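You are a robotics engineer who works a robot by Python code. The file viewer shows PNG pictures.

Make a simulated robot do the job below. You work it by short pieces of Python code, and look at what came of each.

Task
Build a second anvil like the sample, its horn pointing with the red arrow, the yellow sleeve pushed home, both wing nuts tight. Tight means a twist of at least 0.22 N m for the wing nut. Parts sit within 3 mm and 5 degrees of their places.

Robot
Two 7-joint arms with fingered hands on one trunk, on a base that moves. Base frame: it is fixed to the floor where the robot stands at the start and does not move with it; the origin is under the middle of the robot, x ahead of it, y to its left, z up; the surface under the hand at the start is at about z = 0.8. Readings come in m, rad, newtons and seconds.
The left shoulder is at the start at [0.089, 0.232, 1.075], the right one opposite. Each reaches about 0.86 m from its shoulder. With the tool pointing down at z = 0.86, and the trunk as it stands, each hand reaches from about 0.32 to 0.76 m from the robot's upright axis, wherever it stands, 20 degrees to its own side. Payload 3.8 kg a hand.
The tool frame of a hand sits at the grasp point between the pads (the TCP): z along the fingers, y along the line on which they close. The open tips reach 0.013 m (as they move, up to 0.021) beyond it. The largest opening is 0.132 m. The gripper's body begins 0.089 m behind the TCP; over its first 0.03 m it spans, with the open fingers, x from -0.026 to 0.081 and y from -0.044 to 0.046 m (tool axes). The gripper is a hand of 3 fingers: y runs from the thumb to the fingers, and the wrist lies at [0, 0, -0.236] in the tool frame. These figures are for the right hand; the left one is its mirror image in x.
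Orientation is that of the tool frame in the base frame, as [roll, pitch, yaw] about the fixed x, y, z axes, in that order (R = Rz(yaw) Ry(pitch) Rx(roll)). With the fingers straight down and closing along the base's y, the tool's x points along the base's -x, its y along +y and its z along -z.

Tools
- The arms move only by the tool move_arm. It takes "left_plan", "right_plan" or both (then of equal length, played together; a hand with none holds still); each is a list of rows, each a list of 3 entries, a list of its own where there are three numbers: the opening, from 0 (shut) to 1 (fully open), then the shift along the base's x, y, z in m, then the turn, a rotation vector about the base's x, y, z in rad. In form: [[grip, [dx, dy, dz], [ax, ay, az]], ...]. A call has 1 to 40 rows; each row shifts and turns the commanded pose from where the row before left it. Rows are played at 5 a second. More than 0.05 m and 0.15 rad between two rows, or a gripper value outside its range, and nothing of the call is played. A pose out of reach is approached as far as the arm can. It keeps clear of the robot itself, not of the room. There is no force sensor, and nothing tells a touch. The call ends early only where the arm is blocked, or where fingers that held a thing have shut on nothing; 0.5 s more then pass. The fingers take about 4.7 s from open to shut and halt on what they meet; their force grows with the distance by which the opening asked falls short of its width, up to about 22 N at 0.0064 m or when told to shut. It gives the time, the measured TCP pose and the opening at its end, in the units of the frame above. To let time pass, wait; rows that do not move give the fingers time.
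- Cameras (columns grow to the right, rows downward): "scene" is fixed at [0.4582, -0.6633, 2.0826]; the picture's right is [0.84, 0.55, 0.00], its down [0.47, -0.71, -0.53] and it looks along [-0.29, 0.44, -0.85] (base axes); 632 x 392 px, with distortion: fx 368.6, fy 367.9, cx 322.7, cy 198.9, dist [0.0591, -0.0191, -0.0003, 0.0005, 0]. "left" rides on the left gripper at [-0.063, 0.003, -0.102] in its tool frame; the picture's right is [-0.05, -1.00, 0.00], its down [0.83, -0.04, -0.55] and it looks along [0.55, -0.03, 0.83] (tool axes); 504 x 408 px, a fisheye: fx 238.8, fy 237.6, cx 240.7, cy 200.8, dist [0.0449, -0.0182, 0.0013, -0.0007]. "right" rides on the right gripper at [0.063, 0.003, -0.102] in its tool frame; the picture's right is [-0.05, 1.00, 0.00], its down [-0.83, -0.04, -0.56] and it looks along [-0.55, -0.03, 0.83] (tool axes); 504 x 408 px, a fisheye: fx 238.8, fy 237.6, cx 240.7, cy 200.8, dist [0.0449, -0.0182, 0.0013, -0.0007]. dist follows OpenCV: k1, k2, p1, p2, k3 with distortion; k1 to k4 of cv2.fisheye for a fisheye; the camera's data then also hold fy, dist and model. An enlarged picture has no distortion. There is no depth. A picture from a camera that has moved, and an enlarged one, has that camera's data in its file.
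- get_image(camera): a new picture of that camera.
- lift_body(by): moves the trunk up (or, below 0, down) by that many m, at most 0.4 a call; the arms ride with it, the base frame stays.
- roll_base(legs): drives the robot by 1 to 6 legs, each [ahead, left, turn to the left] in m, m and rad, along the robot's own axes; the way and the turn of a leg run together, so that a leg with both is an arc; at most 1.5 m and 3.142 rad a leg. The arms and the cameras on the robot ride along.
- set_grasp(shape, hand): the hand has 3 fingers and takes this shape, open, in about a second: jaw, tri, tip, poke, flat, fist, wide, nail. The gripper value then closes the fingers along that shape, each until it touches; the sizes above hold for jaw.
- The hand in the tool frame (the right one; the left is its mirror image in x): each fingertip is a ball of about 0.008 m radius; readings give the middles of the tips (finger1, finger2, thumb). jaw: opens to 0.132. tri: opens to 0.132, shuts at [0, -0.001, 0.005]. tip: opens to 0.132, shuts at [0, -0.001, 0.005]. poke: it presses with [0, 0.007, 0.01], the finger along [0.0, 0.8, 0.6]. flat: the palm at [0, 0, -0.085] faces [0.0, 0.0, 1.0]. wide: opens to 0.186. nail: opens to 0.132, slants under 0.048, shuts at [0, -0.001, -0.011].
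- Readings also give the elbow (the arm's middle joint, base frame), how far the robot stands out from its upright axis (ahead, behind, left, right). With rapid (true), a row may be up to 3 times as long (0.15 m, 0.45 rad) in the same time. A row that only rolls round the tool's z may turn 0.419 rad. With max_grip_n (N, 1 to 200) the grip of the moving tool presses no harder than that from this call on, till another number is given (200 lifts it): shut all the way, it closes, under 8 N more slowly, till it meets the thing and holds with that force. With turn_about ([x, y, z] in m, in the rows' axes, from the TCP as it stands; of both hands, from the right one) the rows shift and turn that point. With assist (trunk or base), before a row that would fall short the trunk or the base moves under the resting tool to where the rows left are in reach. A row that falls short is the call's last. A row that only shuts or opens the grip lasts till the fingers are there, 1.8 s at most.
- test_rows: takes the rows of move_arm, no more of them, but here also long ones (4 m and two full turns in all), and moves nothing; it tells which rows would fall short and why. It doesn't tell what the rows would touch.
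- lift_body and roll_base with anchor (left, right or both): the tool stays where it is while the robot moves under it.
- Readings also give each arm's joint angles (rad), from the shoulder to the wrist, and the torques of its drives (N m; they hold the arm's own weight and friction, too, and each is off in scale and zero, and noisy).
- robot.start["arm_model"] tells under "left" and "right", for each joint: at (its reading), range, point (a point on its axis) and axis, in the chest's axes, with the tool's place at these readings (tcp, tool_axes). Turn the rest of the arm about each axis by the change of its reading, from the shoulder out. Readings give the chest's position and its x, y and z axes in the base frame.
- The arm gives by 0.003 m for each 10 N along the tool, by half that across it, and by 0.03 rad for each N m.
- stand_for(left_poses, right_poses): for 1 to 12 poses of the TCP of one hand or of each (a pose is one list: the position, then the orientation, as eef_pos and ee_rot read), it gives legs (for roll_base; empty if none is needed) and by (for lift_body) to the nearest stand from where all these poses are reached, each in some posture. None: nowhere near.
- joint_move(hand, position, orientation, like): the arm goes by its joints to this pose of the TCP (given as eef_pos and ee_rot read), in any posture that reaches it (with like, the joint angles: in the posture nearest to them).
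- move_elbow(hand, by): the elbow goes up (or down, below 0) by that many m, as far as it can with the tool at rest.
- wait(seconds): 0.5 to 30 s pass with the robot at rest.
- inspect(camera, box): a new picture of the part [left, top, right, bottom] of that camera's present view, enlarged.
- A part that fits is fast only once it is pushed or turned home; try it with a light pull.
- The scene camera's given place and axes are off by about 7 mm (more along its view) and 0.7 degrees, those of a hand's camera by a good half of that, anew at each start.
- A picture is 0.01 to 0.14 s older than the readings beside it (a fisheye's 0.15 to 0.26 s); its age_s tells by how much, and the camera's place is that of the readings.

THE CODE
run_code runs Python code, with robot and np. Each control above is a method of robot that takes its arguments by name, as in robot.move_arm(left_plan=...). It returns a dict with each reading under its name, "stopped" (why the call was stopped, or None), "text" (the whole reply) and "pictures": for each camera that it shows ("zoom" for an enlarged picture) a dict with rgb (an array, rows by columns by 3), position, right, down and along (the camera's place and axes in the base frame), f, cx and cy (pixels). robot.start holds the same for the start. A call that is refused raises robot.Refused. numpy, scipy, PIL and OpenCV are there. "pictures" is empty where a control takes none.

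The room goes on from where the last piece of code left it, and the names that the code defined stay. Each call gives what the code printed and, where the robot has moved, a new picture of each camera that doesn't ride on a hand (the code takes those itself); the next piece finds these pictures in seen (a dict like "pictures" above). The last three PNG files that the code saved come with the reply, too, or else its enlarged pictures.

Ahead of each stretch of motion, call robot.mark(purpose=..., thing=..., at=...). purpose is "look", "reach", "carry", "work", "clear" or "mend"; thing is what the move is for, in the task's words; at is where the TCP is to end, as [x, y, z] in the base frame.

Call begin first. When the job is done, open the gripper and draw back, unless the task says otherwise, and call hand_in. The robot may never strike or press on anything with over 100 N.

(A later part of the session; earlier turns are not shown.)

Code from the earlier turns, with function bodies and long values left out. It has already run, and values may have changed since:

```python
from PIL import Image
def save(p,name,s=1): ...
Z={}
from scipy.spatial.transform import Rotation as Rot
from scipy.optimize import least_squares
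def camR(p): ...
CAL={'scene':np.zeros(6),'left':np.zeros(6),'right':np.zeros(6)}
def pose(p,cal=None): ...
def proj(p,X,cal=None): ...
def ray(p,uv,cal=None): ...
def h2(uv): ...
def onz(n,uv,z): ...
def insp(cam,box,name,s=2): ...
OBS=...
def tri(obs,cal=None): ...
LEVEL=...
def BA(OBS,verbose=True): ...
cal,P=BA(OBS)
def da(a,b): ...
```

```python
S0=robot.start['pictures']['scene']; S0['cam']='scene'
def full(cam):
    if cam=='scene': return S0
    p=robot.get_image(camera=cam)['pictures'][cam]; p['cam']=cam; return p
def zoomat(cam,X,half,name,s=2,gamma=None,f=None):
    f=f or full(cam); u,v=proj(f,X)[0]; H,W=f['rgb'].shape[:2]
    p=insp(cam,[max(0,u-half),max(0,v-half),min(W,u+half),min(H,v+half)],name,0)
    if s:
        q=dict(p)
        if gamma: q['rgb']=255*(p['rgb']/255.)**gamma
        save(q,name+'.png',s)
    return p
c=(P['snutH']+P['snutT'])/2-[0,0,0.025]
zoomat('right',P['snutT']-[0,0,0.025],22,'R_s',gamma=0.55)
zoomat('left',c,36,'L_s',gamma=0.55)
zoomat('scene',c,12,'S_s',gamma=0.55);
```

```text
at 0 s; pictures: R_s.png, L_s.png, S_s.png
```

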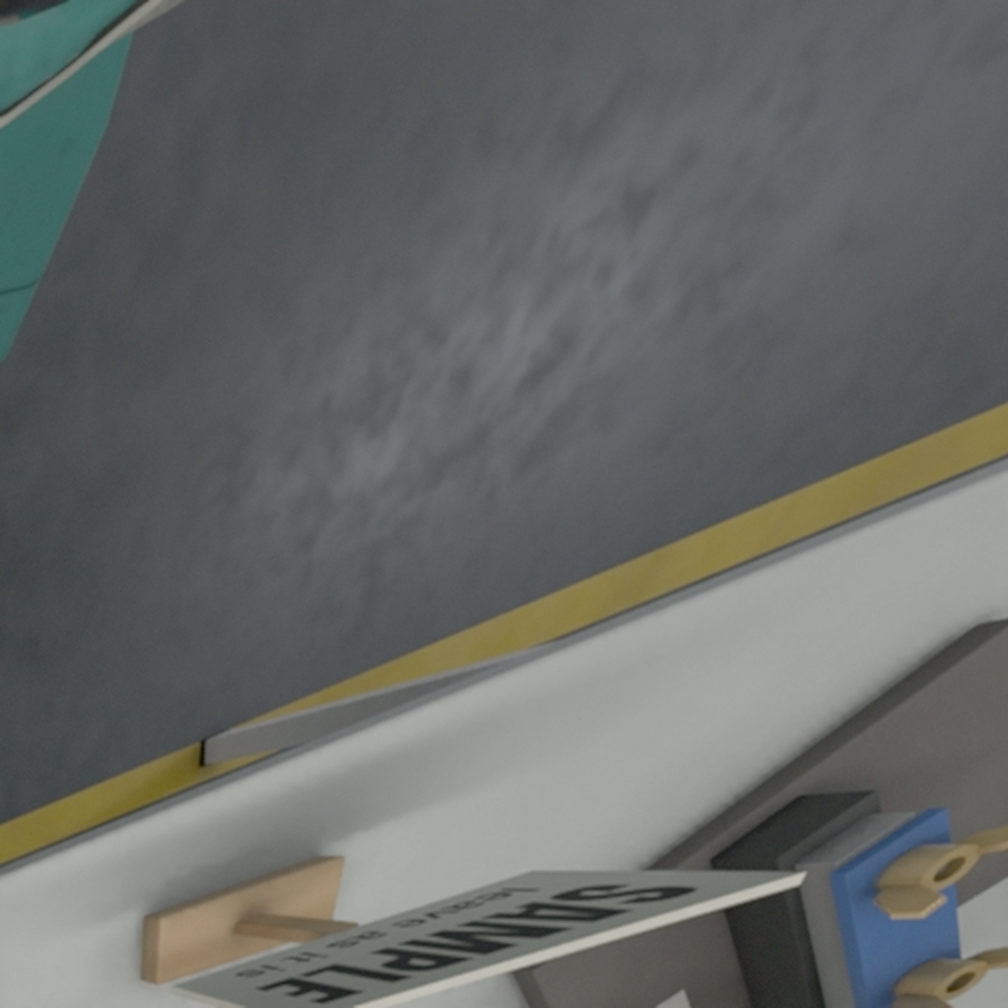

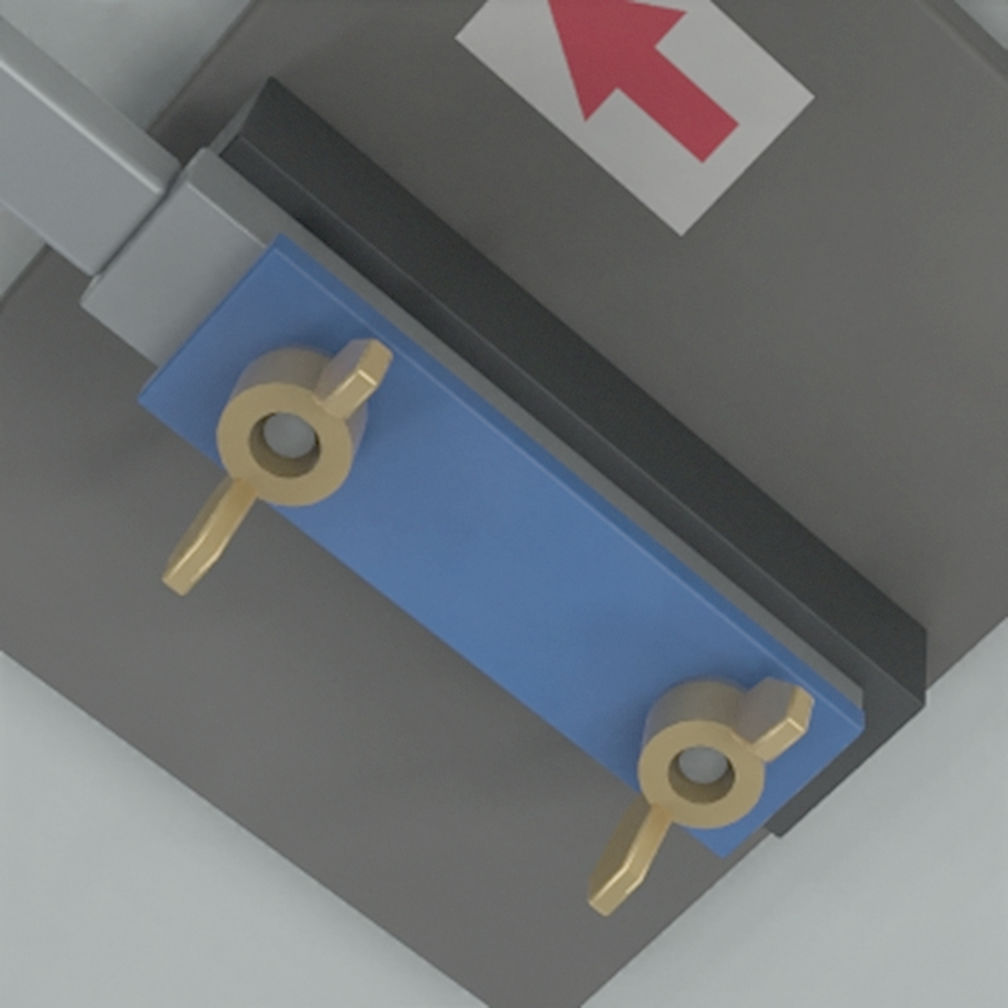

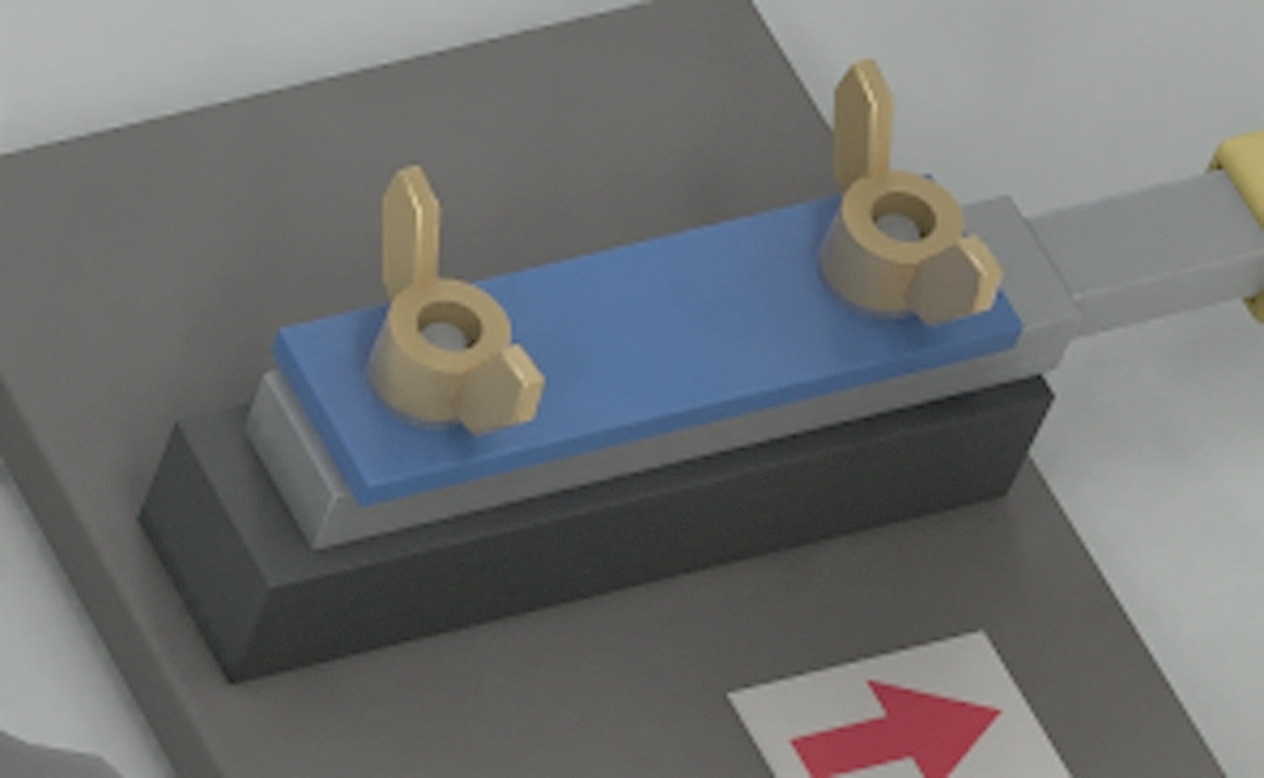

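```python
O2={
'kb1':[('S_s',232,683),('L_s',926,628)],'kt1':[('S_s',272,587),('L_s',924,699)],
'kb2':[('S_s',1006,495),('L_s',272,77)],'kt2':[('S_s',1052,396),('L_s',240,138)],
'gb1':[('S_s',316,547),('L_s',862,688)],'gt2':[('S_s',1079,315),('L_s',188,183)],'gb2':[('S_s',1057,368),('L_s',206,149)],
'gt3':[('S_s',1005,197),('L_s',82,299)],
'ub1':[('S_s',358,506),('L_s',863,713)],'ut1':[('S_s',367,484),('L_s',862,727)],
'ub2':[('S_s',1013,346),('L_s',281,233)],'ut2':[('S_s',1020,325),('L_s',274,247)],
'nH':[('S_s',903,216),('L_s',285,444)],'nT':[('S_s',449,326),('L_s',701,774)],
'wHo':[('S_s',993,276),('L_s',368,378)],'wHi':[('S_s',974,242),('L_s',340,411)],
'wHo2':[('S_s',866,63),('L_s',174,588)],'wHi2':[('S_s',882,97),('L_s',203,557)],
'sl1':[('sample',833,321),('L_sample',381,424)],'sl2':[('sample',802,273),('L_sample',339,475)],
'sl3':[('sample',1011,224),('L_sample',91,276)],'sl4':[('sample',1041,269),('L_sample',131,216)],
}
Q={n:tri(o) for n,o in O2.items()}
ax=Q['nH']-Q['nT']; ax[2]=0; ax/=np.linalg.norm(ax); ay=np.array([-ax[1],ax[0],0])
for n in Q: print(n,np.round([(Q[n]-Q['nH'])@ax*1e3,(Q[n]-Q['nH'])@ay*1e3,Q[n][2]*1e3],1))
insp('left',[305,155,385,235],'L_sign')
zoomat('scene',[0.70,0.055,0.82],14,'S_slv',gamma=0.7)
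zoomat('right',[0.70,0.055,0.82],26,'R_slv',gamma=0.7);
```

```text
kb1 [-89.8 -14.6 817.2]
kt1 [-89.6 -14.7 838.2]
kb2 [ 24.6 -14.4 816.8]
kt2 [ 24.3 -14.2 838.3]
gb1 [-81.9 -10.9 839.5]
gt2 [ 26.2 -10.4 850.1]
gb2 [ 26.5 -10.7 839.2]
gt3 [ 26.7  11.1 849.3]
ub1 [-80.3 -13.4 851.1]
ut1 [-80.2 -13.5 855.5]
ub2 [ 14.6 -13.5 851.3]
ut2 [ 14.5 -13.2 855.2]
nH [  0.    0.  867.7]
nT [-65.6   0.  867.7]
wHo [ -0.1 -18.8 878.1]
wHi [ -0.3 -13.5 878.7]
wHo2 [ -0.1  18.  879. ]
wHi2 [ -0.2  12.7 878.2]
sl1 [ 57.7 -10.4 852.2]
sl2 [ 58.   10.7 851.6]
sl3 [134.5  10.9 850.2]
sl4 [133.9  -9.8 850.9]
at 0 s; pictures: L_sign.png, S_slv.png, R_slv.png
```

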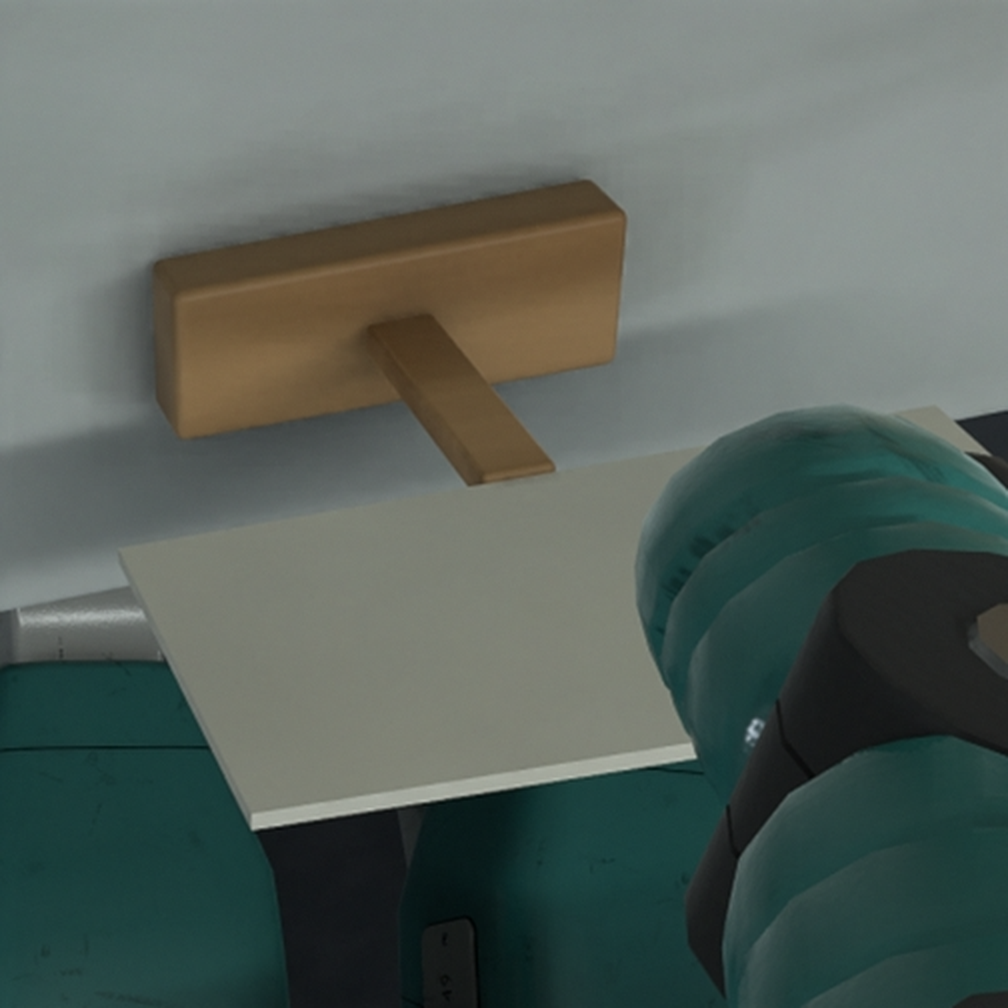

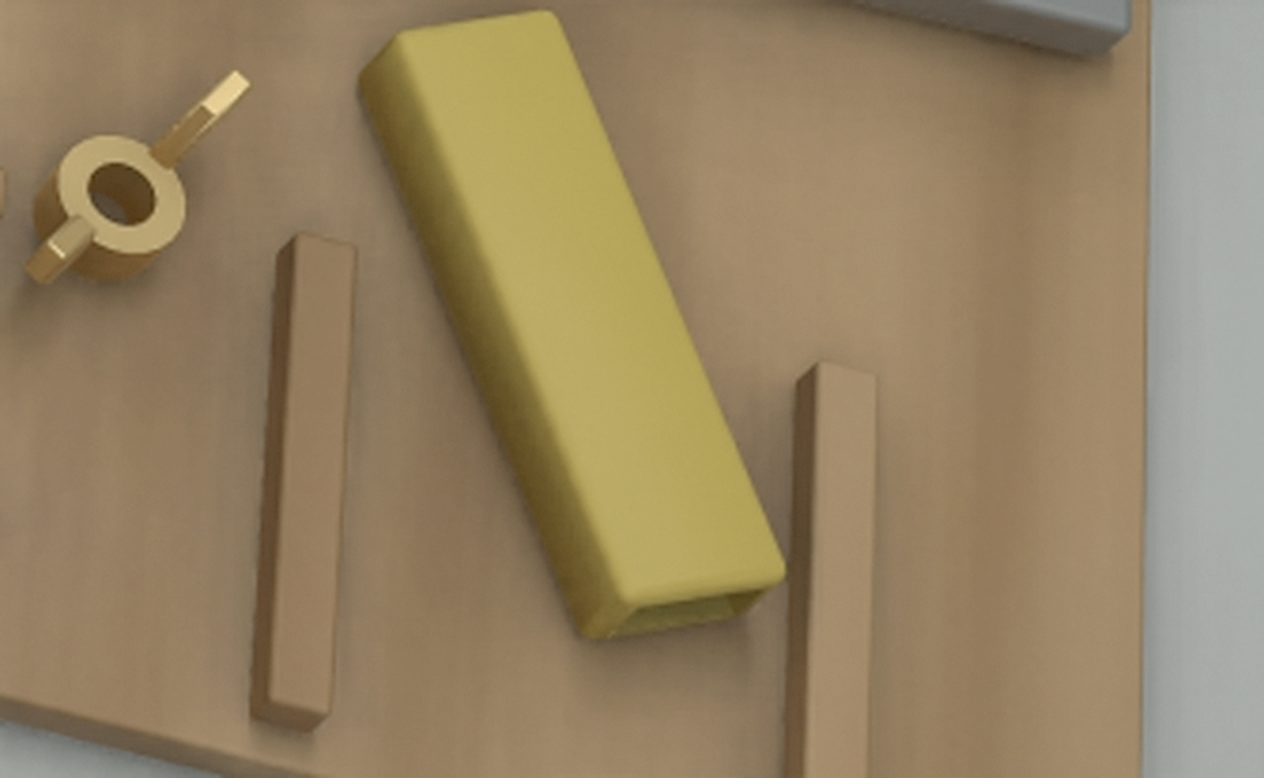

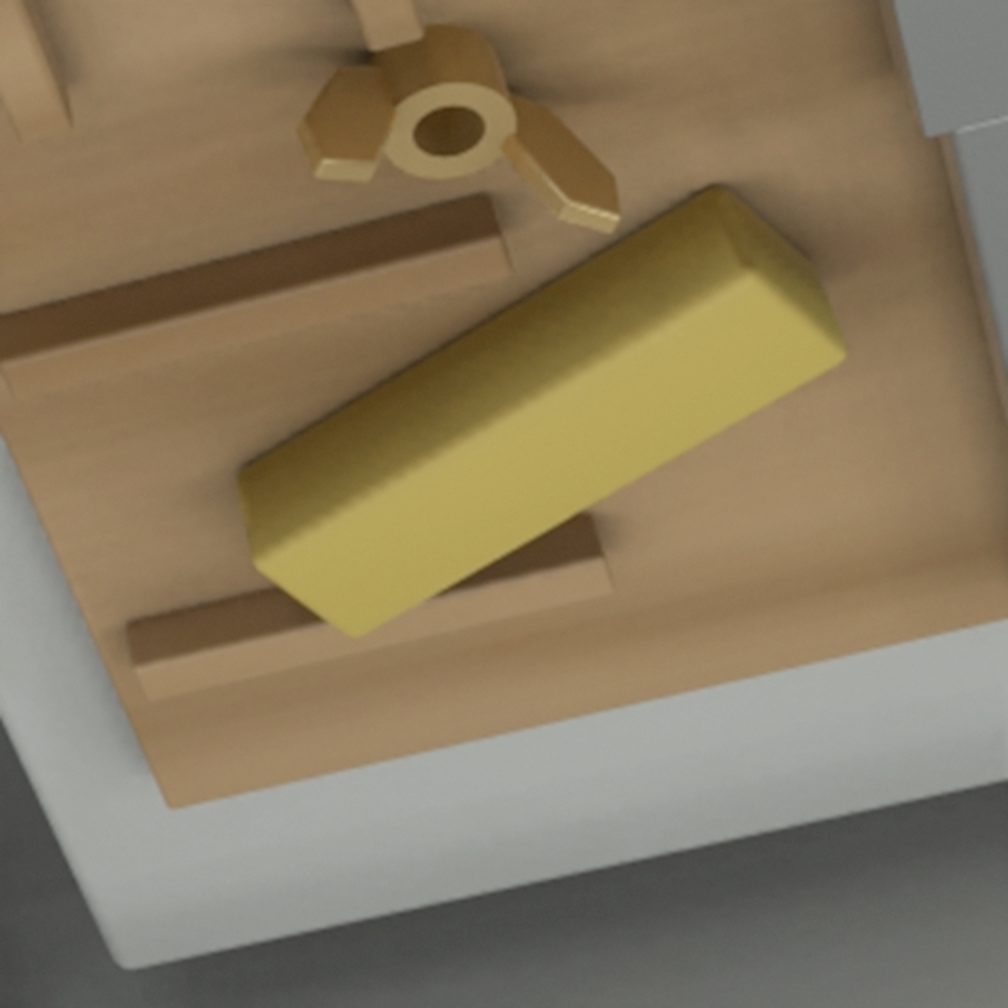

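```python
def crop(p,X,half,s=8,gamma=0.6):
    u,v=proj(p,X)[0]; a=(255*(p['rgb']/255.)**gamma).astype(np.uint8)
    im=Image.fromarray(a).crop((int(u-half),int(v-half),int(u+half),int(v+half)))
    return im.resize((600,600),Image.BICUBIC)
def tile(ims,name):
    W=sum(i.width for i in ims); o=Image.new('RGB',(W,ims[0].height)); x=0
    for i in ims: o.paste(i,(x,0)); x+=i.width
    o.save(name)
fr=full('right'); print(proj(fr,Q['nT']),proj(fr,Q['nH']),Z['R_s']['f'],Z['R_sign']['f'],Z['S_s']['f'])
for b in ([495,110,503,118],[490,120,503,135],[470,100,503,150]):
    p=insp('right',b,'tmp',0); print(p['f'],p['cx'],p['cy'],proj(p,Q['nT']))
d=np.array([0,0,0.008])
tile([crop(Z['R_sign'],Q['nT']-d,32),crop(Z['R_sign'],Q['nH']-d,32)],'a.png')
tile([crop(p,Q['nT']-d,36),crop(p,Q['nH']-d,36)],'b.png')
tile([crop(Z['S_s'],Q['nT']-d,60),crop(Z['S_s'],Q['nH']-d,60)],'c.png')
```

```text
[[505.7733 114.3367]] [[511.0769 138.4342]] 294.8 251.6 5829.2
325.4 -194.0 697.6 [[471.4093 479.4564]]
1825.9 -3081.4 1215.2 [[652.3764  -8.858 ]]
274.6 -85.2 588.8 [[476.3286 404.712 ]]
at 0 s; pictures: a.png, b.png, c.png
```

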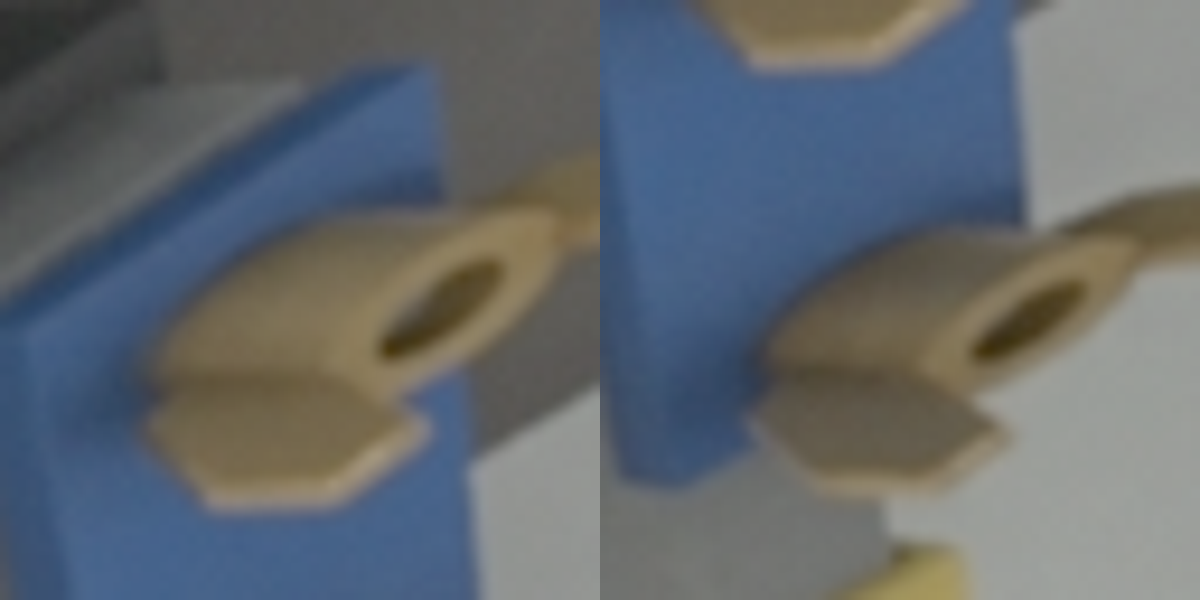

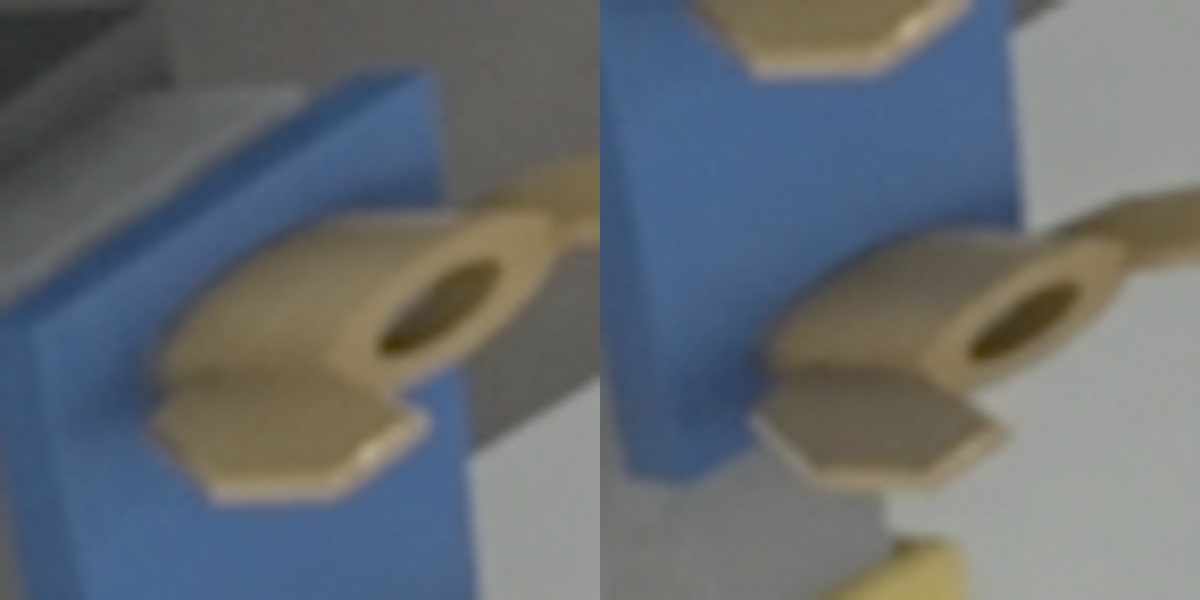

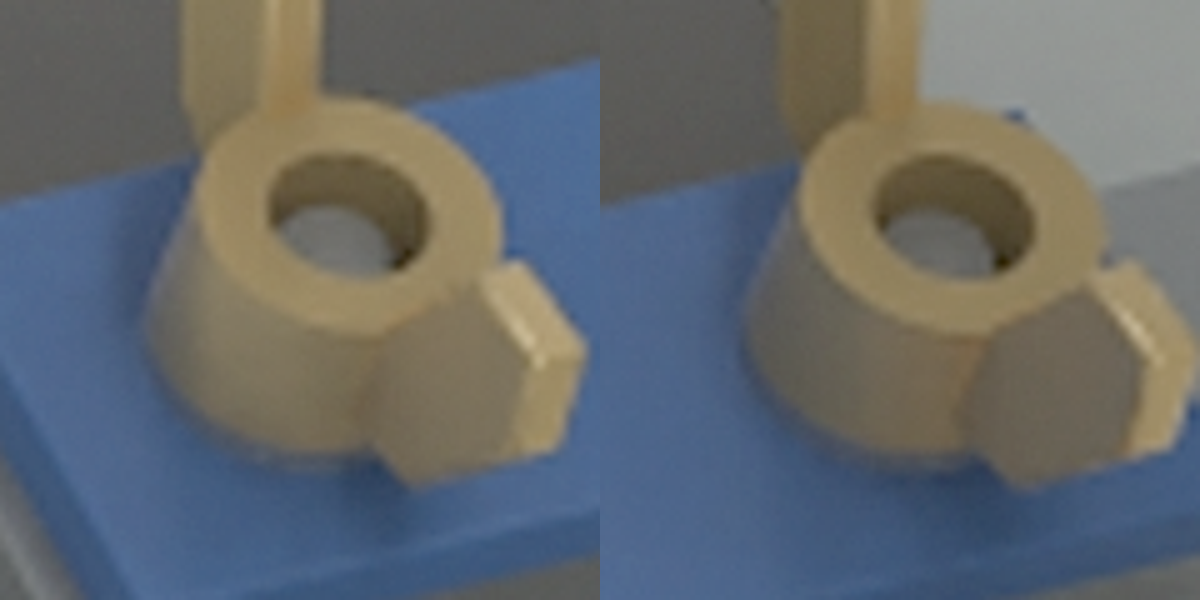

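```python
d=np.array([0,0,0.011])
print(proj(fr,Q['nT']-d),proj(fr,Q['nH']-d))
best={}
for b in ([490,108,504,124],[492,110,504,122],[488,112,504,130],[490,114,504,128],[490,130,504,146],[494,132,504,146],[496,134,512,146],[494,110,510,122]):
    try:
        p=insp('right',b,'tmp',0); print(b,p['f'],p['cx'],p['cy'],proj(p,Q['nT']-d),proj(p,Q['nH']-d))
        for k in ['nT','nH']:
            u=proj(p,Q[k]-d)[0]
            if p['f']>1000 and 40<u[0]<500 and 40<u[1]<460: best[k]=p
    except Exception as e: print(b,e)
for k,p in best.items(): save({'rgb':255*(p['rgb']/255.)**0.6},k+'.png',2)
```

```text
[[501.5925 112.2983]] [[507.3074 136.1743]]
[490, 108, 504, 124] 312.4 -166.2 669.8 [[448.2194 460.32  ]] [[456.4753 518.1011]]
[492, 110, 504, 122] 316.7 -175.3 679.0 [[447.5765 466.6366]] [[455.9461 525.213 ]]
[488, 112, 504, 130] 302.8 -145.5 649.1 [[450.0384 446.0572]] [[458.0406 502.0628]]
[490, 114, 504, 128] 306.6 -153.6 657.3 [[449.4121 451.7092]] [[457.5148 508.4175]]
[490, 130, 504, 146] 1778.0 -2958.1 1046.0 [[ 538.8197 -146.2392]] [[585.8075 182.6175]]
[494, 132, 504, 146] 1880.1 -3195.8 1083.7 [[ 501.927  -177.0024]] [[551.6131 170.7385]]
[496, 134, 512, 146] 512 is not a number from 0 to 504
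[494, 110, 510, 122] 510 is not a number from 0 to 504
at 0 s; pictures: 031_zoom.png, 032_zoom.png, 033_zoom.png
```

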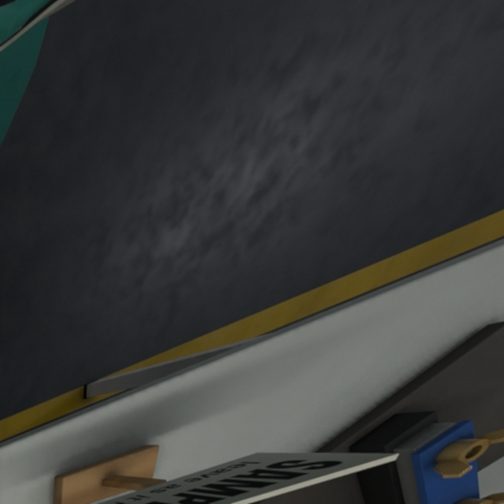

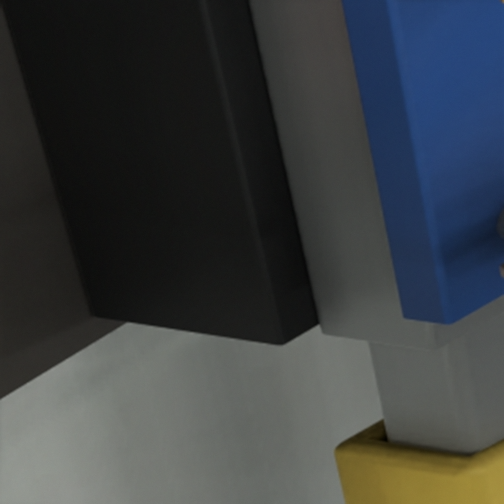

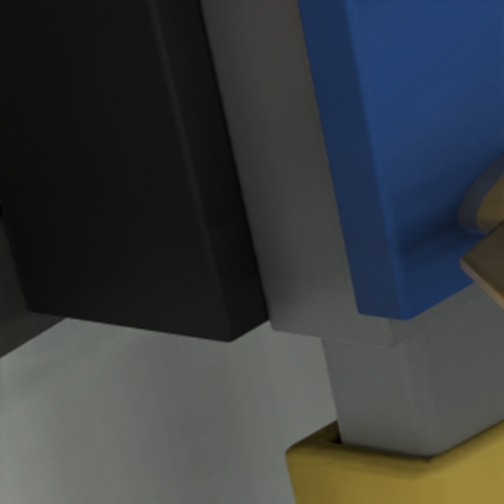

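```python
ims=[]
for b in ([500,130,504,138],[502,126,504,130],[496,128,504,136],[496,124,504,132]):
    try:
        p=insp('right',b,'tmp',0); print(b,p['f'],proj(p,Q['nT']-d),proj(p,Q['nH']-d))
        ims.append(Image.fromarray((255*(p['rgb']/255.)**0.6).astype(np.uint8)))
    except Exception as e: print(b,e)
tile(ims[:3],'a.png')
zoomat('left',Q['nT']-d,12,'L_nT',gamma=0.7)
zoomat('right',P['w2'],12,'R_w2',gamma=0.7);
```

```text
[500, 130, 504, 138] 1880.1 [[382.127  -91.7024]] [[431.8131 256.0385]]
[502, 126, 504, 130] 1880.1 [[312.227    4.0976]] [[361.9131 351.8385]]
[496, 128, 504, 136] 1880.1 [[436.527  -70.7024]] [[486.2131 277.0385]]
[496, 124, 504, 132] 1880.1 [[413.027   -9.9024]] [[462.7131 337.8385]]
at 0 s; pictures: a.png, L_nT.png, R_w2.png
```

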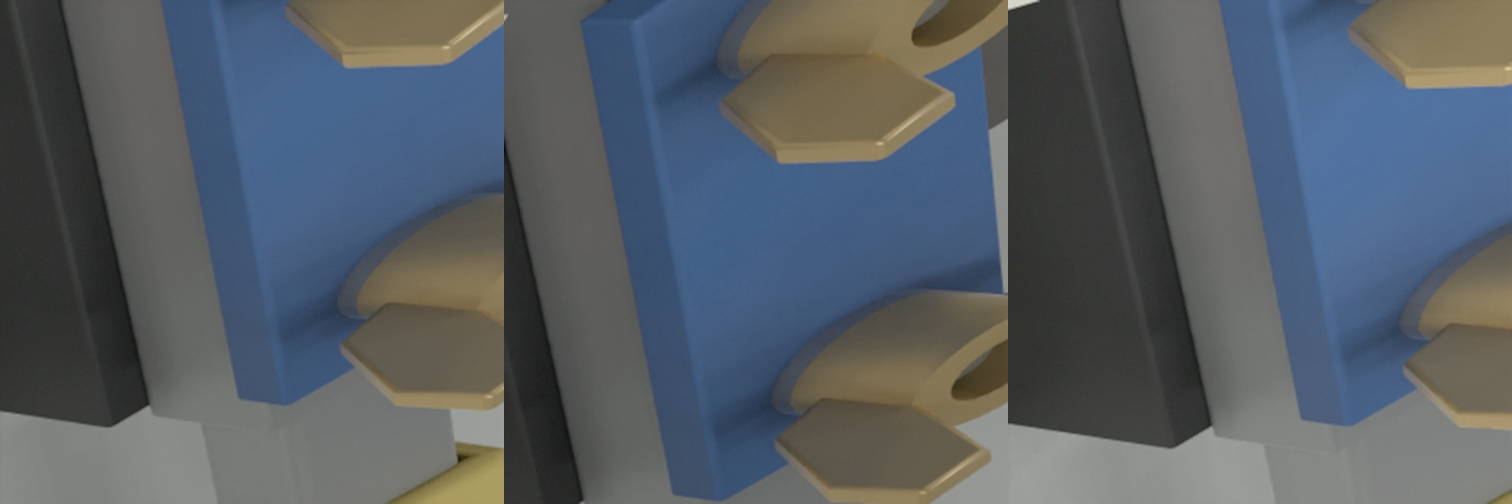

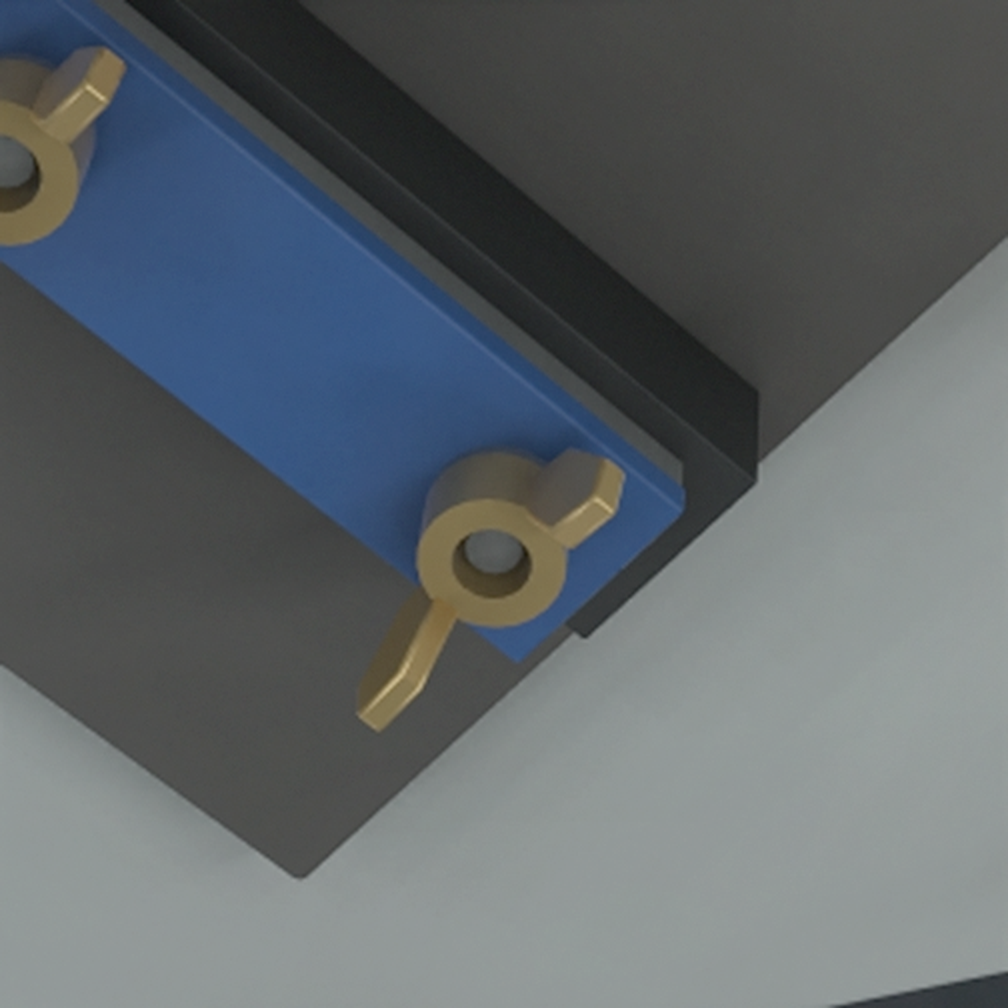

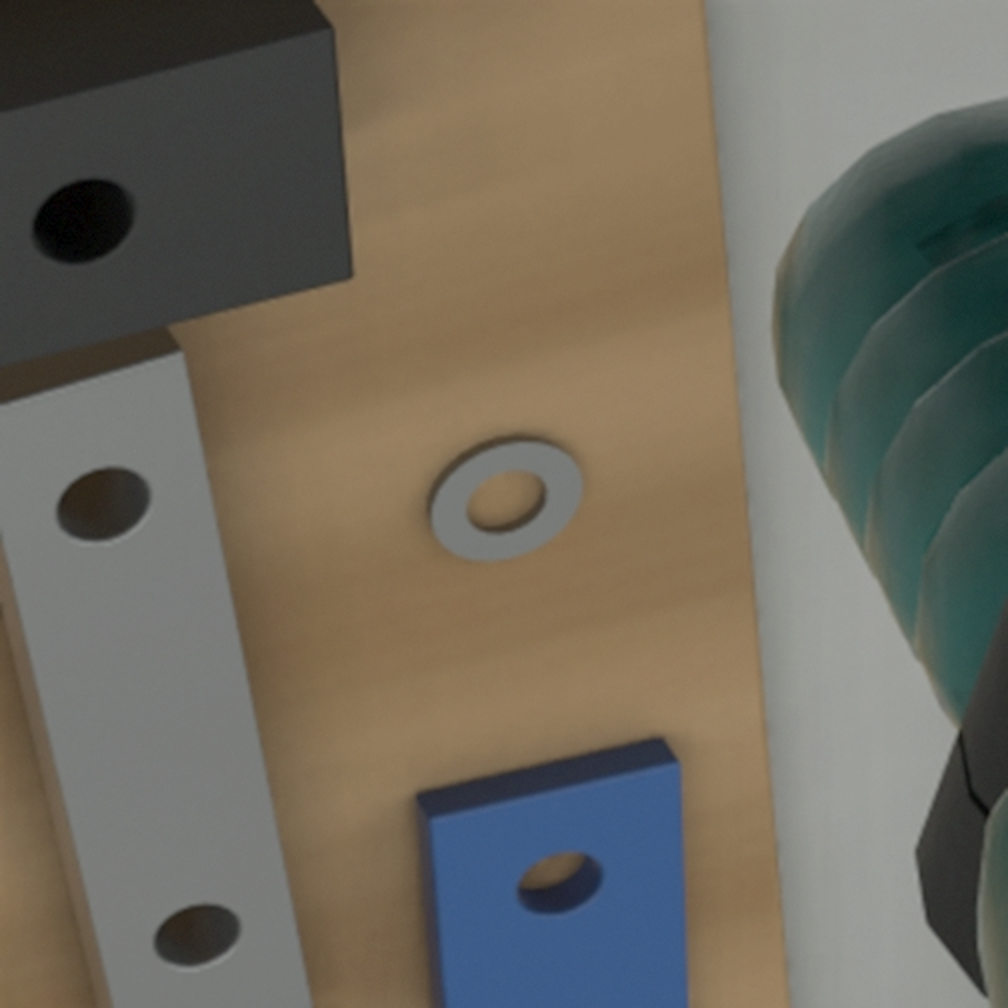

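```python
for i in range(3):
    r=robot.get_image(camera='left'); print(r.keys(), r['text'], r['pictures']['left']['position'])
print('sign',tri([('L_sign',252,825),('R_sign',835,747)]),tri([('L_sign',120,552),('R_sign',600,745)]),tri([('L_sign',935,407),('R_sign',296,842)]))
print('signbase',tri([('L_sign',626,215),('R_sign',283,838)]),tri([('L_sign',182,438),('R_sign',440,733)]),onz('L_sign',(178,297),0.817))
SL={'a':tri([('S_slv',400,34),('R_slv',748,264)]),'b':tri([('S_slv',553,11),('R_slv',846,354)]),'c':tri([('S_slv',786,576),('R_slv',357,639)]),'d':tri([('S_slv',627,604),('R_slv',254,564)])}
print(SL); slc=np.mean(list(SL.values()),0); dd=SL['c']+SL['d']-SL['a']-SL['b']; print(slc,np.degrees(np.arctan2(dd[1],dd[0])),np.linalg.norm(dd)/2)
def ps(x,y,z,psi): return [float(x),float(y),float(z),np.pi,0.0,float((np.radians(psi)+np.pi)%(2*np.pi)-np.pi)]
poses=[ps(.513,.04,.826,284),ps(.61,.103,.824,17.8),ps(.642,.155,.824,194),ps(.4825,.12,.824,196),ps(.635,.045,.824,250),ps(*slc[:2],.824,140),ps(.65,.314,.89,196),ps(.41,.245,.85,196)]
r=robot.stand_for(left_poses=poses); print(r)
r=robot.stand_for(left_poses=poses[:5]+poses[6:]); print(r)
r=robot.stand_for(right_poses=poses); print(r)
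# table edge and wall
print(onz('L_sample',(250,1007),0.805),onz('L_sample',(1007,856),0.805),onz('R_sign',(0,800),0.805),onz('base',(992,10),0.805),onz('base',(992,770),0.805))
```

```text
dict_keys(['stopped', 'text', 'taken', 'pictures']) taken [0.539  0.3934 1.2145]
dict_keys(['stopped', 'text', 'taken', 'pictures']) taken [0.539  0.3934 1.2145]
dict_keys(['stopped', 'text', 'taken', 'pictures']) taken [0.539  0.3934 1.2145]
sign [0.3234 0.2509 0.9428] [0.3236 0.2508 0.872 ] [0.3575 0.1271 0.8726]
signbase [0.3647 0.1552 0.8182] [0.3165 0.2223 0.8183] [0.3446 0.2298 0.817 ]
{'a': array([0.6566, 0.0821, 0.8244]), 'b': array([0.6718, 0.0954, 0.8256]), 'c': array([0.7223, 0.0385, 0.8259]), 'd': array([0.707 , 0.0243, 0.8255])}
[0.6895 0.0601 0.8253] -48.62747622396325 0.07638200551539559
{'stopped': None, 'text': 'legs: [[0.0, 0.0, -0.524]]\nby: 0.0', 'legs': [[0.0, 0.0, -0.524]], 'by': 0.0, 'pictures': {}}
{'stopped': None, 'text': 'legs: [[0.075, 0.0, 0.0]]\nby: 0.0', 'legs': [[0.075, 0.0, 0.0]], 'by': 0.0, 'pictures': {}}
{'stopped': None, 'text': 'legs: [[0.075, 0.15, 0.0], [0.0, 0.0, 0.524]]\nby: 0.0', 'legs': [[0.075, 0.15, 0.0], [0.0, 0.0, 0.524]], 'by': 0.0, 'pictures': {}}
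[0.1549 0.606  0.805 ] [0.2483 0.3019 0.805 ] [ 0.3365 -0.0098  0.805 ] [0.6782 0.5086 0.805 ] [0.7589 0.2461 0.805 ]
at 0 s; pictures: scene
```

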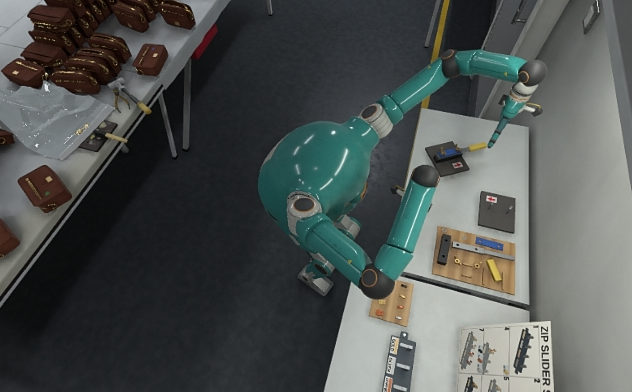

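```python
def Rpsi(psi): return Rot.from_euler('xyz',[np.pi,0,np.radians(psi)])
def virt(leg,way):
    th=leg[2]; t=Rot.from_euler('z',th/2).apply([leg[0],leg[1],0])
    cur=np.array(robot.start['left_eef_pos']); cp=180.; rows=[]
    for x,y,z,psi in way:
        q=Rot.from_euler('z',-th).apply(np.array([x,y,z])-t); p=psi-np.degrees(th)
        rows.append([0.4,(q-cur).tolist(),[0,0,float(np.radians(p-cp))]]); cur=q; cp=p
    return robot.test_rows(left_plan=rows)
leg=[0.02,0,-0.24]
print(virt(leg,[(.513,.04,.826,284),(.513,.04,.9,284),(.619,.305,.9,196),(.619,.305,.83,196),(.61,.103,.9,378),(.61,.103,.824,378),(.59,.3,.9,196)]))
print(virt(leg,[(.69,.06,.824,131),(.69,.06,.9,131),(.41,.244,.9,196),(.41,.244,.85,196),(.5,.27,.85,196)]))
print(virt(leg,[(.65,.314,.87,196)]+[(.65,.314,.87,a) for a in range(380,460,10)]))
print(virt(leg,[(.65,.314,.87,196)]+[(.65,.314,.87,a) for a in range(120,30,-10)]))
insp('scene',[440,0,600,130],'S_wall');
```

```text
{'stopped': None, 'text': 'every row is in reach\nleft fingertips at the last pose, as now bent (base frame): [[0.456, 0.501, 0.895], [0.435, 0.489, 0.895], [0.52, 0.365, 0.896]]', 'every row is in reach': '', 'left fingertips at the last pose, as now bent (base frame)': [[0.456, 0.501, 0.895], [0.435, 0.489, 0.895], [0.52, 0.365, 0.896]], 'pictures': {}}
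{'stopped': None, 'text': 'every row is in reach\nleft fingertips at the last pose, as now bent (base frame): [[0.376, 0.45, 0.845], [0.355, 0.438, 0.845], [0.44, 0.315, 0.846]]', 'every row is in reach': '', 'left fingertips at the last pose, as now bent (base frame)': [[0.376, 0.45, 0.845], [0.355, 0.438, 0.845], [0.44, 0.315, 0.846]], 'pictures': {}}
{'stopped': None, 'text': 'left hand would fall short: row 7, 8, 9 (row 7: joint 3, 7 at its end (1 is at the shoulder); short by 0.002 m and 0.157 rad; another posture of the arm reaches the last pose; with assist the robot looks for a place from which the rows are in reach)\nleft fingertips at the last pose, as now bent (base frame): [[0.612, 0.464, 0.865], [0.607, 0.488, 0.865], [0.465, 0.44, 0.866]]', 'left hand would fall short': 'row 7, 8, 9 (row 7: joint 3, 7 at its end (1 is at the shoulder); short by 0.002 m and 0.157 rad; another posture of the arm reaches the last pose; with assist the robot looks for a place from which the rows are in reach)', 'left fingertips at the last pose, as now bent (base frame)': [[0.612, 0.464, 0.865], [0.607, 0.488, 0.865], [0.465, 0.44, 0.866]], 'pictures': {}}
{'stopped': None, 'text': 'left hand would fall short: row 8, 9, 10 (row 8: joint 7 at its end (1 is at the shoulder); short by 0.0 m and 0.122 rad; another posture of the arm reaches the last pose; with assist the robot looks for a place from which the rows are in reach)\nleft fingertips at the last pose, as now bent (base frame): [[0.59, 0.405, 0.865], [0.604, 0.424, 0.865], [0.477, 0.502, 0.866]]', 'left hand would fall short': 'row 8, 9, 10 (row 8: joint 7 at its end (1 is at the shoulder); short by 0.0 m and 0.122 rad; another posture of the arm reaches the last pose; with assist the robot looks for a place from which the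 rows are in reach)', 'left fingertips at the last pose, as now bent (base frame)': [[0.59, 0.405, 0.865], [0.604, 0.424, 0.865], [0.477, 0.502, 0.866]], 'pictures': {}}
at 0 s; pictures: scene, S_wall.png
```

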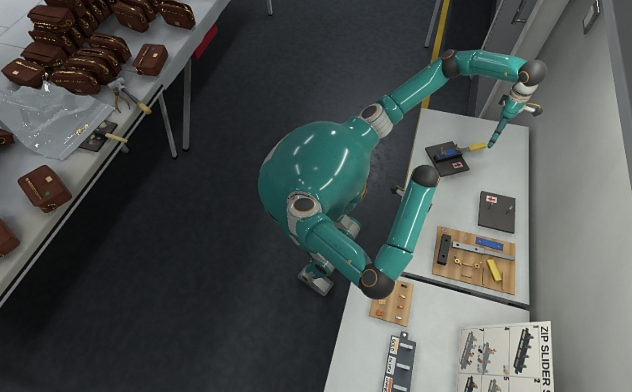

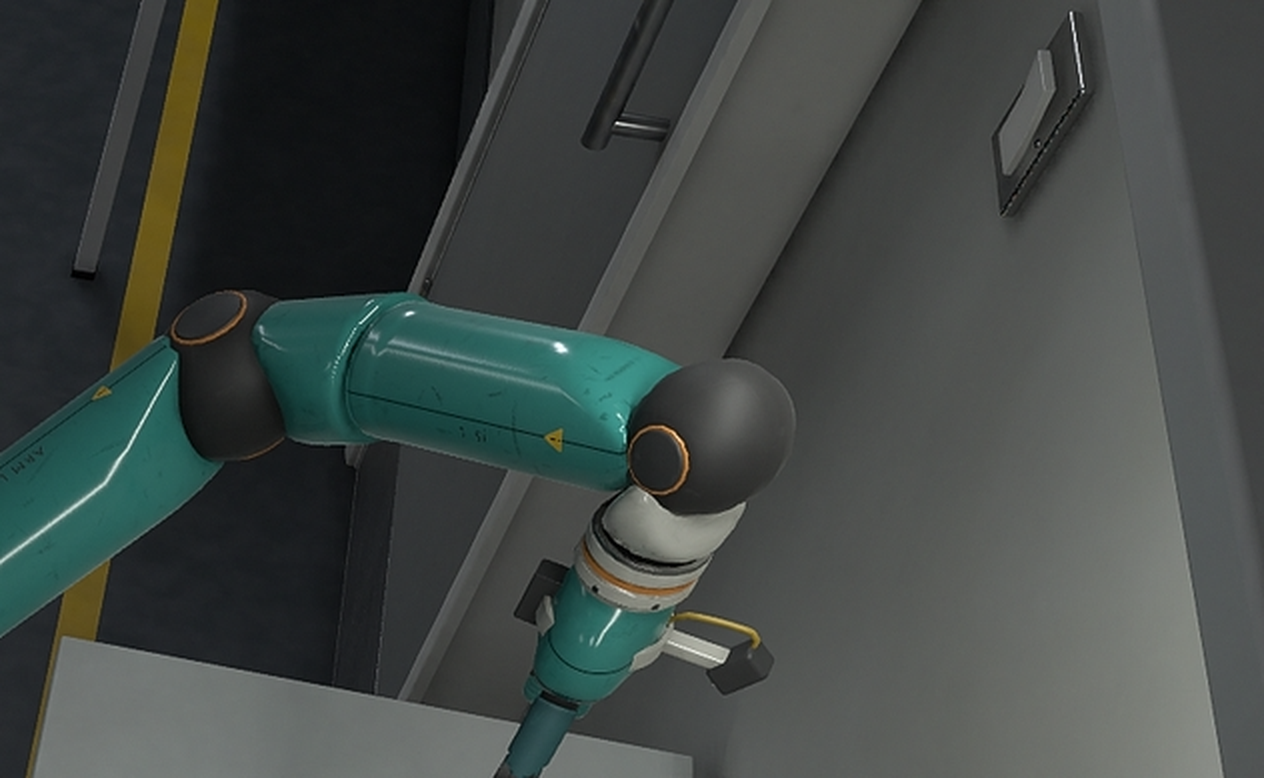

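```python
sdir=np.array([np.cos(np.radians(17)),np.sin(np.radians(17)),0])
print('wall s',onz('S_wall',(333,680),0)@sdir,onz('S_wall',(466,10),0)@sdir)
from scipy.ndimage import map_coordinates, gaussian_filter
from PIL import ImageDraw
def circ(c,r,n=48,R=None,a0=0,a1=360):
    a=np.radians(np.linspace(a0,a1,n,endpoint=False)); X=np.c_[np.cos(a),np.sin(a),0*a]; T=np.c_[-np.sin(a),np.cos(a),0*a]
    if R is not None: X=X@R.T; T=T@R.T
    return np.array(c)+r*X,T
def seg(a,b,n=20,m=0.08):
    a=np.array(a,float);b=np.array(b,float); t=np.linspace(m,1-m,n)[:,None]; return a+(b-a)*t,np.tile((b-a)/np.linalg.norm(b-a),(n,1))
def cat(l): return np.vstack([x[0] for x in l]),np.vstack([x[1] for x in l])
def prep(p):
    if 'g' not in p: p['g']=gaussian_filter(255*(p['rgb']/255.)**0.8,(0.9,0.9,0)).astype(np.float32)
    return p['g']
def search(p,X,T,w,thr=1.5):
    g=prep(p); u=proj(p,X); t=proj(p,X+T*1e-4)-u; t/=np.linalg.norm(t,axis=1)[:,None]; n=np.c_[t[:,1],-t[:,0]]
    s=np.arange(-w-1,w+1.01,0.5); S=u[:,None,:]+s[None,:,None]*n[:,None,:]
    H,W=g.shape[:2]; ok=(S[...,0].min(1)>1)&(S[...,0].max(1)<W-2)&(S[...,1].min(1)>1)&(S[...,1].max(1)<H-2)
    v=np.stack([map_coordinates(g[...,c],[S[...,1],S[...,0]],order=1,mode='nearest') for c in range(3)],-1)
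    d=np.linalg.norm(v[:,2:]-v[:,:-2],axis=2); sm=s[1:-1]
    k=np.argmax(d*np.exp(-0.5*(sm/(w*0.9))**2),1); ok&=(k>0)&(k<len(sm)-1); k=np.clip(k,1,len(sm)-2); i=np.arange(len(k))
    for _ in range(3):
        k=np.clip(k+(d[i,k+1]>d[i,k])*1-(d[i,k-1]>d[i,k])*1,1,len(sm)-2)
    a,b,c=d[i,k-1],d[i,k],d[i,k+1]; off=np.clip(0.5*(a-c)/np.minimum(a-2*b+c,-1e-6),-1,1)*0.5
    ok&=b>thr
    return u+(sm[k]+off)[:,None]*n,n,ok
def fit(model,x0,pics,ws=(10,5,3,2),sig=None,thr=1.5):
    x=np.array(x0,float); x0=x.copy()
    for w in ws:
        M=[search(p,*model(x,p),w,thr) for p in pics]
        def res(y):
            o=[(((proj(p,model(y,p)[0])-m[0])*m[1]).sum(1))[m[2]] for p,m in zip(pics,M)]
            if sig is not None: o.append((y-x0)/sig)
            return np.concatenate(o)
        s=least_squares(res,x,loss='cauchy',f_scale=max(0.4,w/5),x_scale=1e-3); x=s.x
    return x,(round(float(np.median(np.abs(s.fun))),2),int((np.abs(s.fun)<1).sum()),len(s.fun))
def over(p,X,c=None,half=None,size=500,gamma=0.7,col=(255,0,0),X2=None):
    a=Image.fromarray((255*(p['rgb']/255.)**gamma).astype(np.uint8))
    if c is None: l,t=0,0; k=size/a.height; a=a.resize((int(a.width*k),size),Image.BICUBIC)
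    else:
        u,v=proj(p,c)[0]; l,t=int(u-half),int(v-half); k=size/(2*half); a=a.crop((l,t,l+2*half,t+2*half)).resize((size,size),Image.BICUBIC)
    D=ImageDraw.Draw(a)
    for XX,cc in ((X,col),(X2,(0,255,0))):
        if XX is not None:
            for u,v in (proj(p,XX)-[l,t]+0.5)*k-0.5: D.rectangle([round(u),round(v),round(u)+1,round(v)+1],fill=cc)
    return a
def grid(ims,name,n=4):
    w=max(i.width for i in ims); h=max(i.height for i in ims); o=Image.new('RGB',(w*min(n,len(ims)),h*((len(ims)+n-1)//n)))
    for k,i in enumerate(ims): o.paste(i,(w*(k%n),h*(k//n)))
    o.save(name)
RAD={'blkA':[.0047],'blkB':[.0047],'barE':[.0047],'barI':[.0047],'bluN':[.0047],'bluF':[.0047],'nut1':[.004],'nut2':[.004],'w1':[.0042,.008],'w2':[.0042,.008],'studN':[.0029],'studF':[.0029]}
def fitc(p,c,rs,ws=(8,4,2,2),free=True):
    m=lambda x,p: cat([circ([x[0],x[1],c[2]],r+x[2]) for r in rs])
    x,q=fit(m,[c[0],c[1],0],[p],ws,sig=np.array([.01,.01,.0002 if free else 1e-6]))
    return np.array([x[0],x[1],c[2]]),x[2],q,m(x,p)[0]
FO={}  # station -> feature -> (pic, uv)
def station(cam,st,names,ws=(8,4,2,2),out=None):
    f=full(cam); ims=[]; FO.setdefault(st,{}); Z[st+'_full']=f
    H,W=f['rgb'].shape[:2]
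    for n in names:
        u,v=proj(f,P[n])[0]
        if not(3<u<W-3 and 3<v<H-3): print(n,'out'); continue
        dist=np.linalg.norm(P[n]-f['position'])
        p=zoomat(cam,P[n],min(26 if cam=='scene' else max(10,240*0.012/dist),u,v,W-u,H-v),st+'_'+n,0,f=f)
        c,dr,q,X=fitc(p,P[n],RAD[n],ws); FO[st][n]=(st+'_'+n,proj(p,c)[0])
        print(st,n,np.round((c-P[n])[:2]*1e3,2),'r',round((RAD[n][0]+dr)*1e3,2),q)
        ims.append(over(p,X[::2],c,int(np.abs(proj(p,X)-proj(p,c)).max()*1.6)+3,250))
    grid(ims,(out or st)+'.png',6)
station('scene','S0',list(RAD),ws=(3,2,2)); station('left','L0',list(RAD),ws=(5,3,2,2)); station('right','R0',list(RAD)[:10],ws=(5,3,2,2))
```

```text
wall s 0.7108815572280021 0.794949895794389
S0 blkA [-0.15  0.08] r 4.86 (0.07, 51, 51)
S0 blkB [-0.02  0.18] r 4.88 (0.05, 51, 51)
S0 barE [ 0.14 -0.04] r 4.88 (0.05, 51, 51)
S0 barI [-0.12  0.01] r 4.87 (0.06, 51, 51)
S0 bluN [-0.01  0.17] r 4.83 (0.06, 51, 51)
S0 bluF [0.07 0.24] r 4.77 (0.08, 51, 51)
S0 nut1 [0.06 0.06] r 4.2 (0.04, 51, 51)
S0 nut2 [-0.02  0.04] r 4.2 (0.06, 51, 51)
S0 w1 [-0.05  0.25] r 4.2 (0.22, 99, 99)
S0 w2 [-0.17  0.49] r 4.2 (0.2, 99, 99)
S0 studN [0.16 0.56] r 2.92 (0.1, 47, 51)
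S0 studF [-0.26  0.59] r 2.9 (0.05, 49, 51)
L0 blkA [-0.7  -0.76] r 4.86 (0.22, 45, 51)
L0 blkB [-0.6  -0.57] r 4.83 (0.26, 44, 51)
L0 barE [-0.2  -0.35] r 4.99 (0.29, 43, 51)
L0 barI [-0.28 -0.46] r 5.02 (0.39, 46, 51)
L0 bluN [-0.06 -0.46] r 4.88 (0.2, 49, 51)
L0 bluF [ 0.2  -0.17] r 4.9 (0.28, 44, 51)
L0 nut1 [-0.34 -0.29] r 4.27 (0.08, 50, 51)
L0 nut2 [-0.31 -0.46] r 4.28 (0.09, 50, 51)
L0 w1 [-0.55 -1.03] r 4.23 (0.3, 99, 99)
L0 w2 [-0.46 -0.99] r 4.24 (0.31, 99, 99)
L0 studN [-0.14  0.06] r 3.0 (0.1, 51, 51)
studF out
R0 blkA [ 0.26 -0.04] r 4.83 (0.06, 51, 51)
R0 blkB [ 0.48 -0.17] r 4.82 (0.11, 51, 51)
R0 barE [ 0.41 -0.01] r 4.8 (0.08, 51, 51)
R0 barI [ 0.27 -0.03] r 4.76 (0.14, 51, 51)
R0 bluN [0.53 0.14] r 4.78 (0.07, 51, 51)
R0 bluF [0.58 0.37] r 4.73 (0.1, 51, 51)
R0 nut1 [ 0.5  -0.16] r 4.21 (0.04, 50, 51)
R0 nut2 [ 0.6  -0.15] r 4.21 (0.06, 50, 51)
R0 w1 [0.43 0.16] r 4.23 (0.15, 99, 99)
R0 w2 [0.6  0.22] r 4.22 (0.13, 99, 99)
at 0 s; pictures: S0.png, L0.png, R0.png
```

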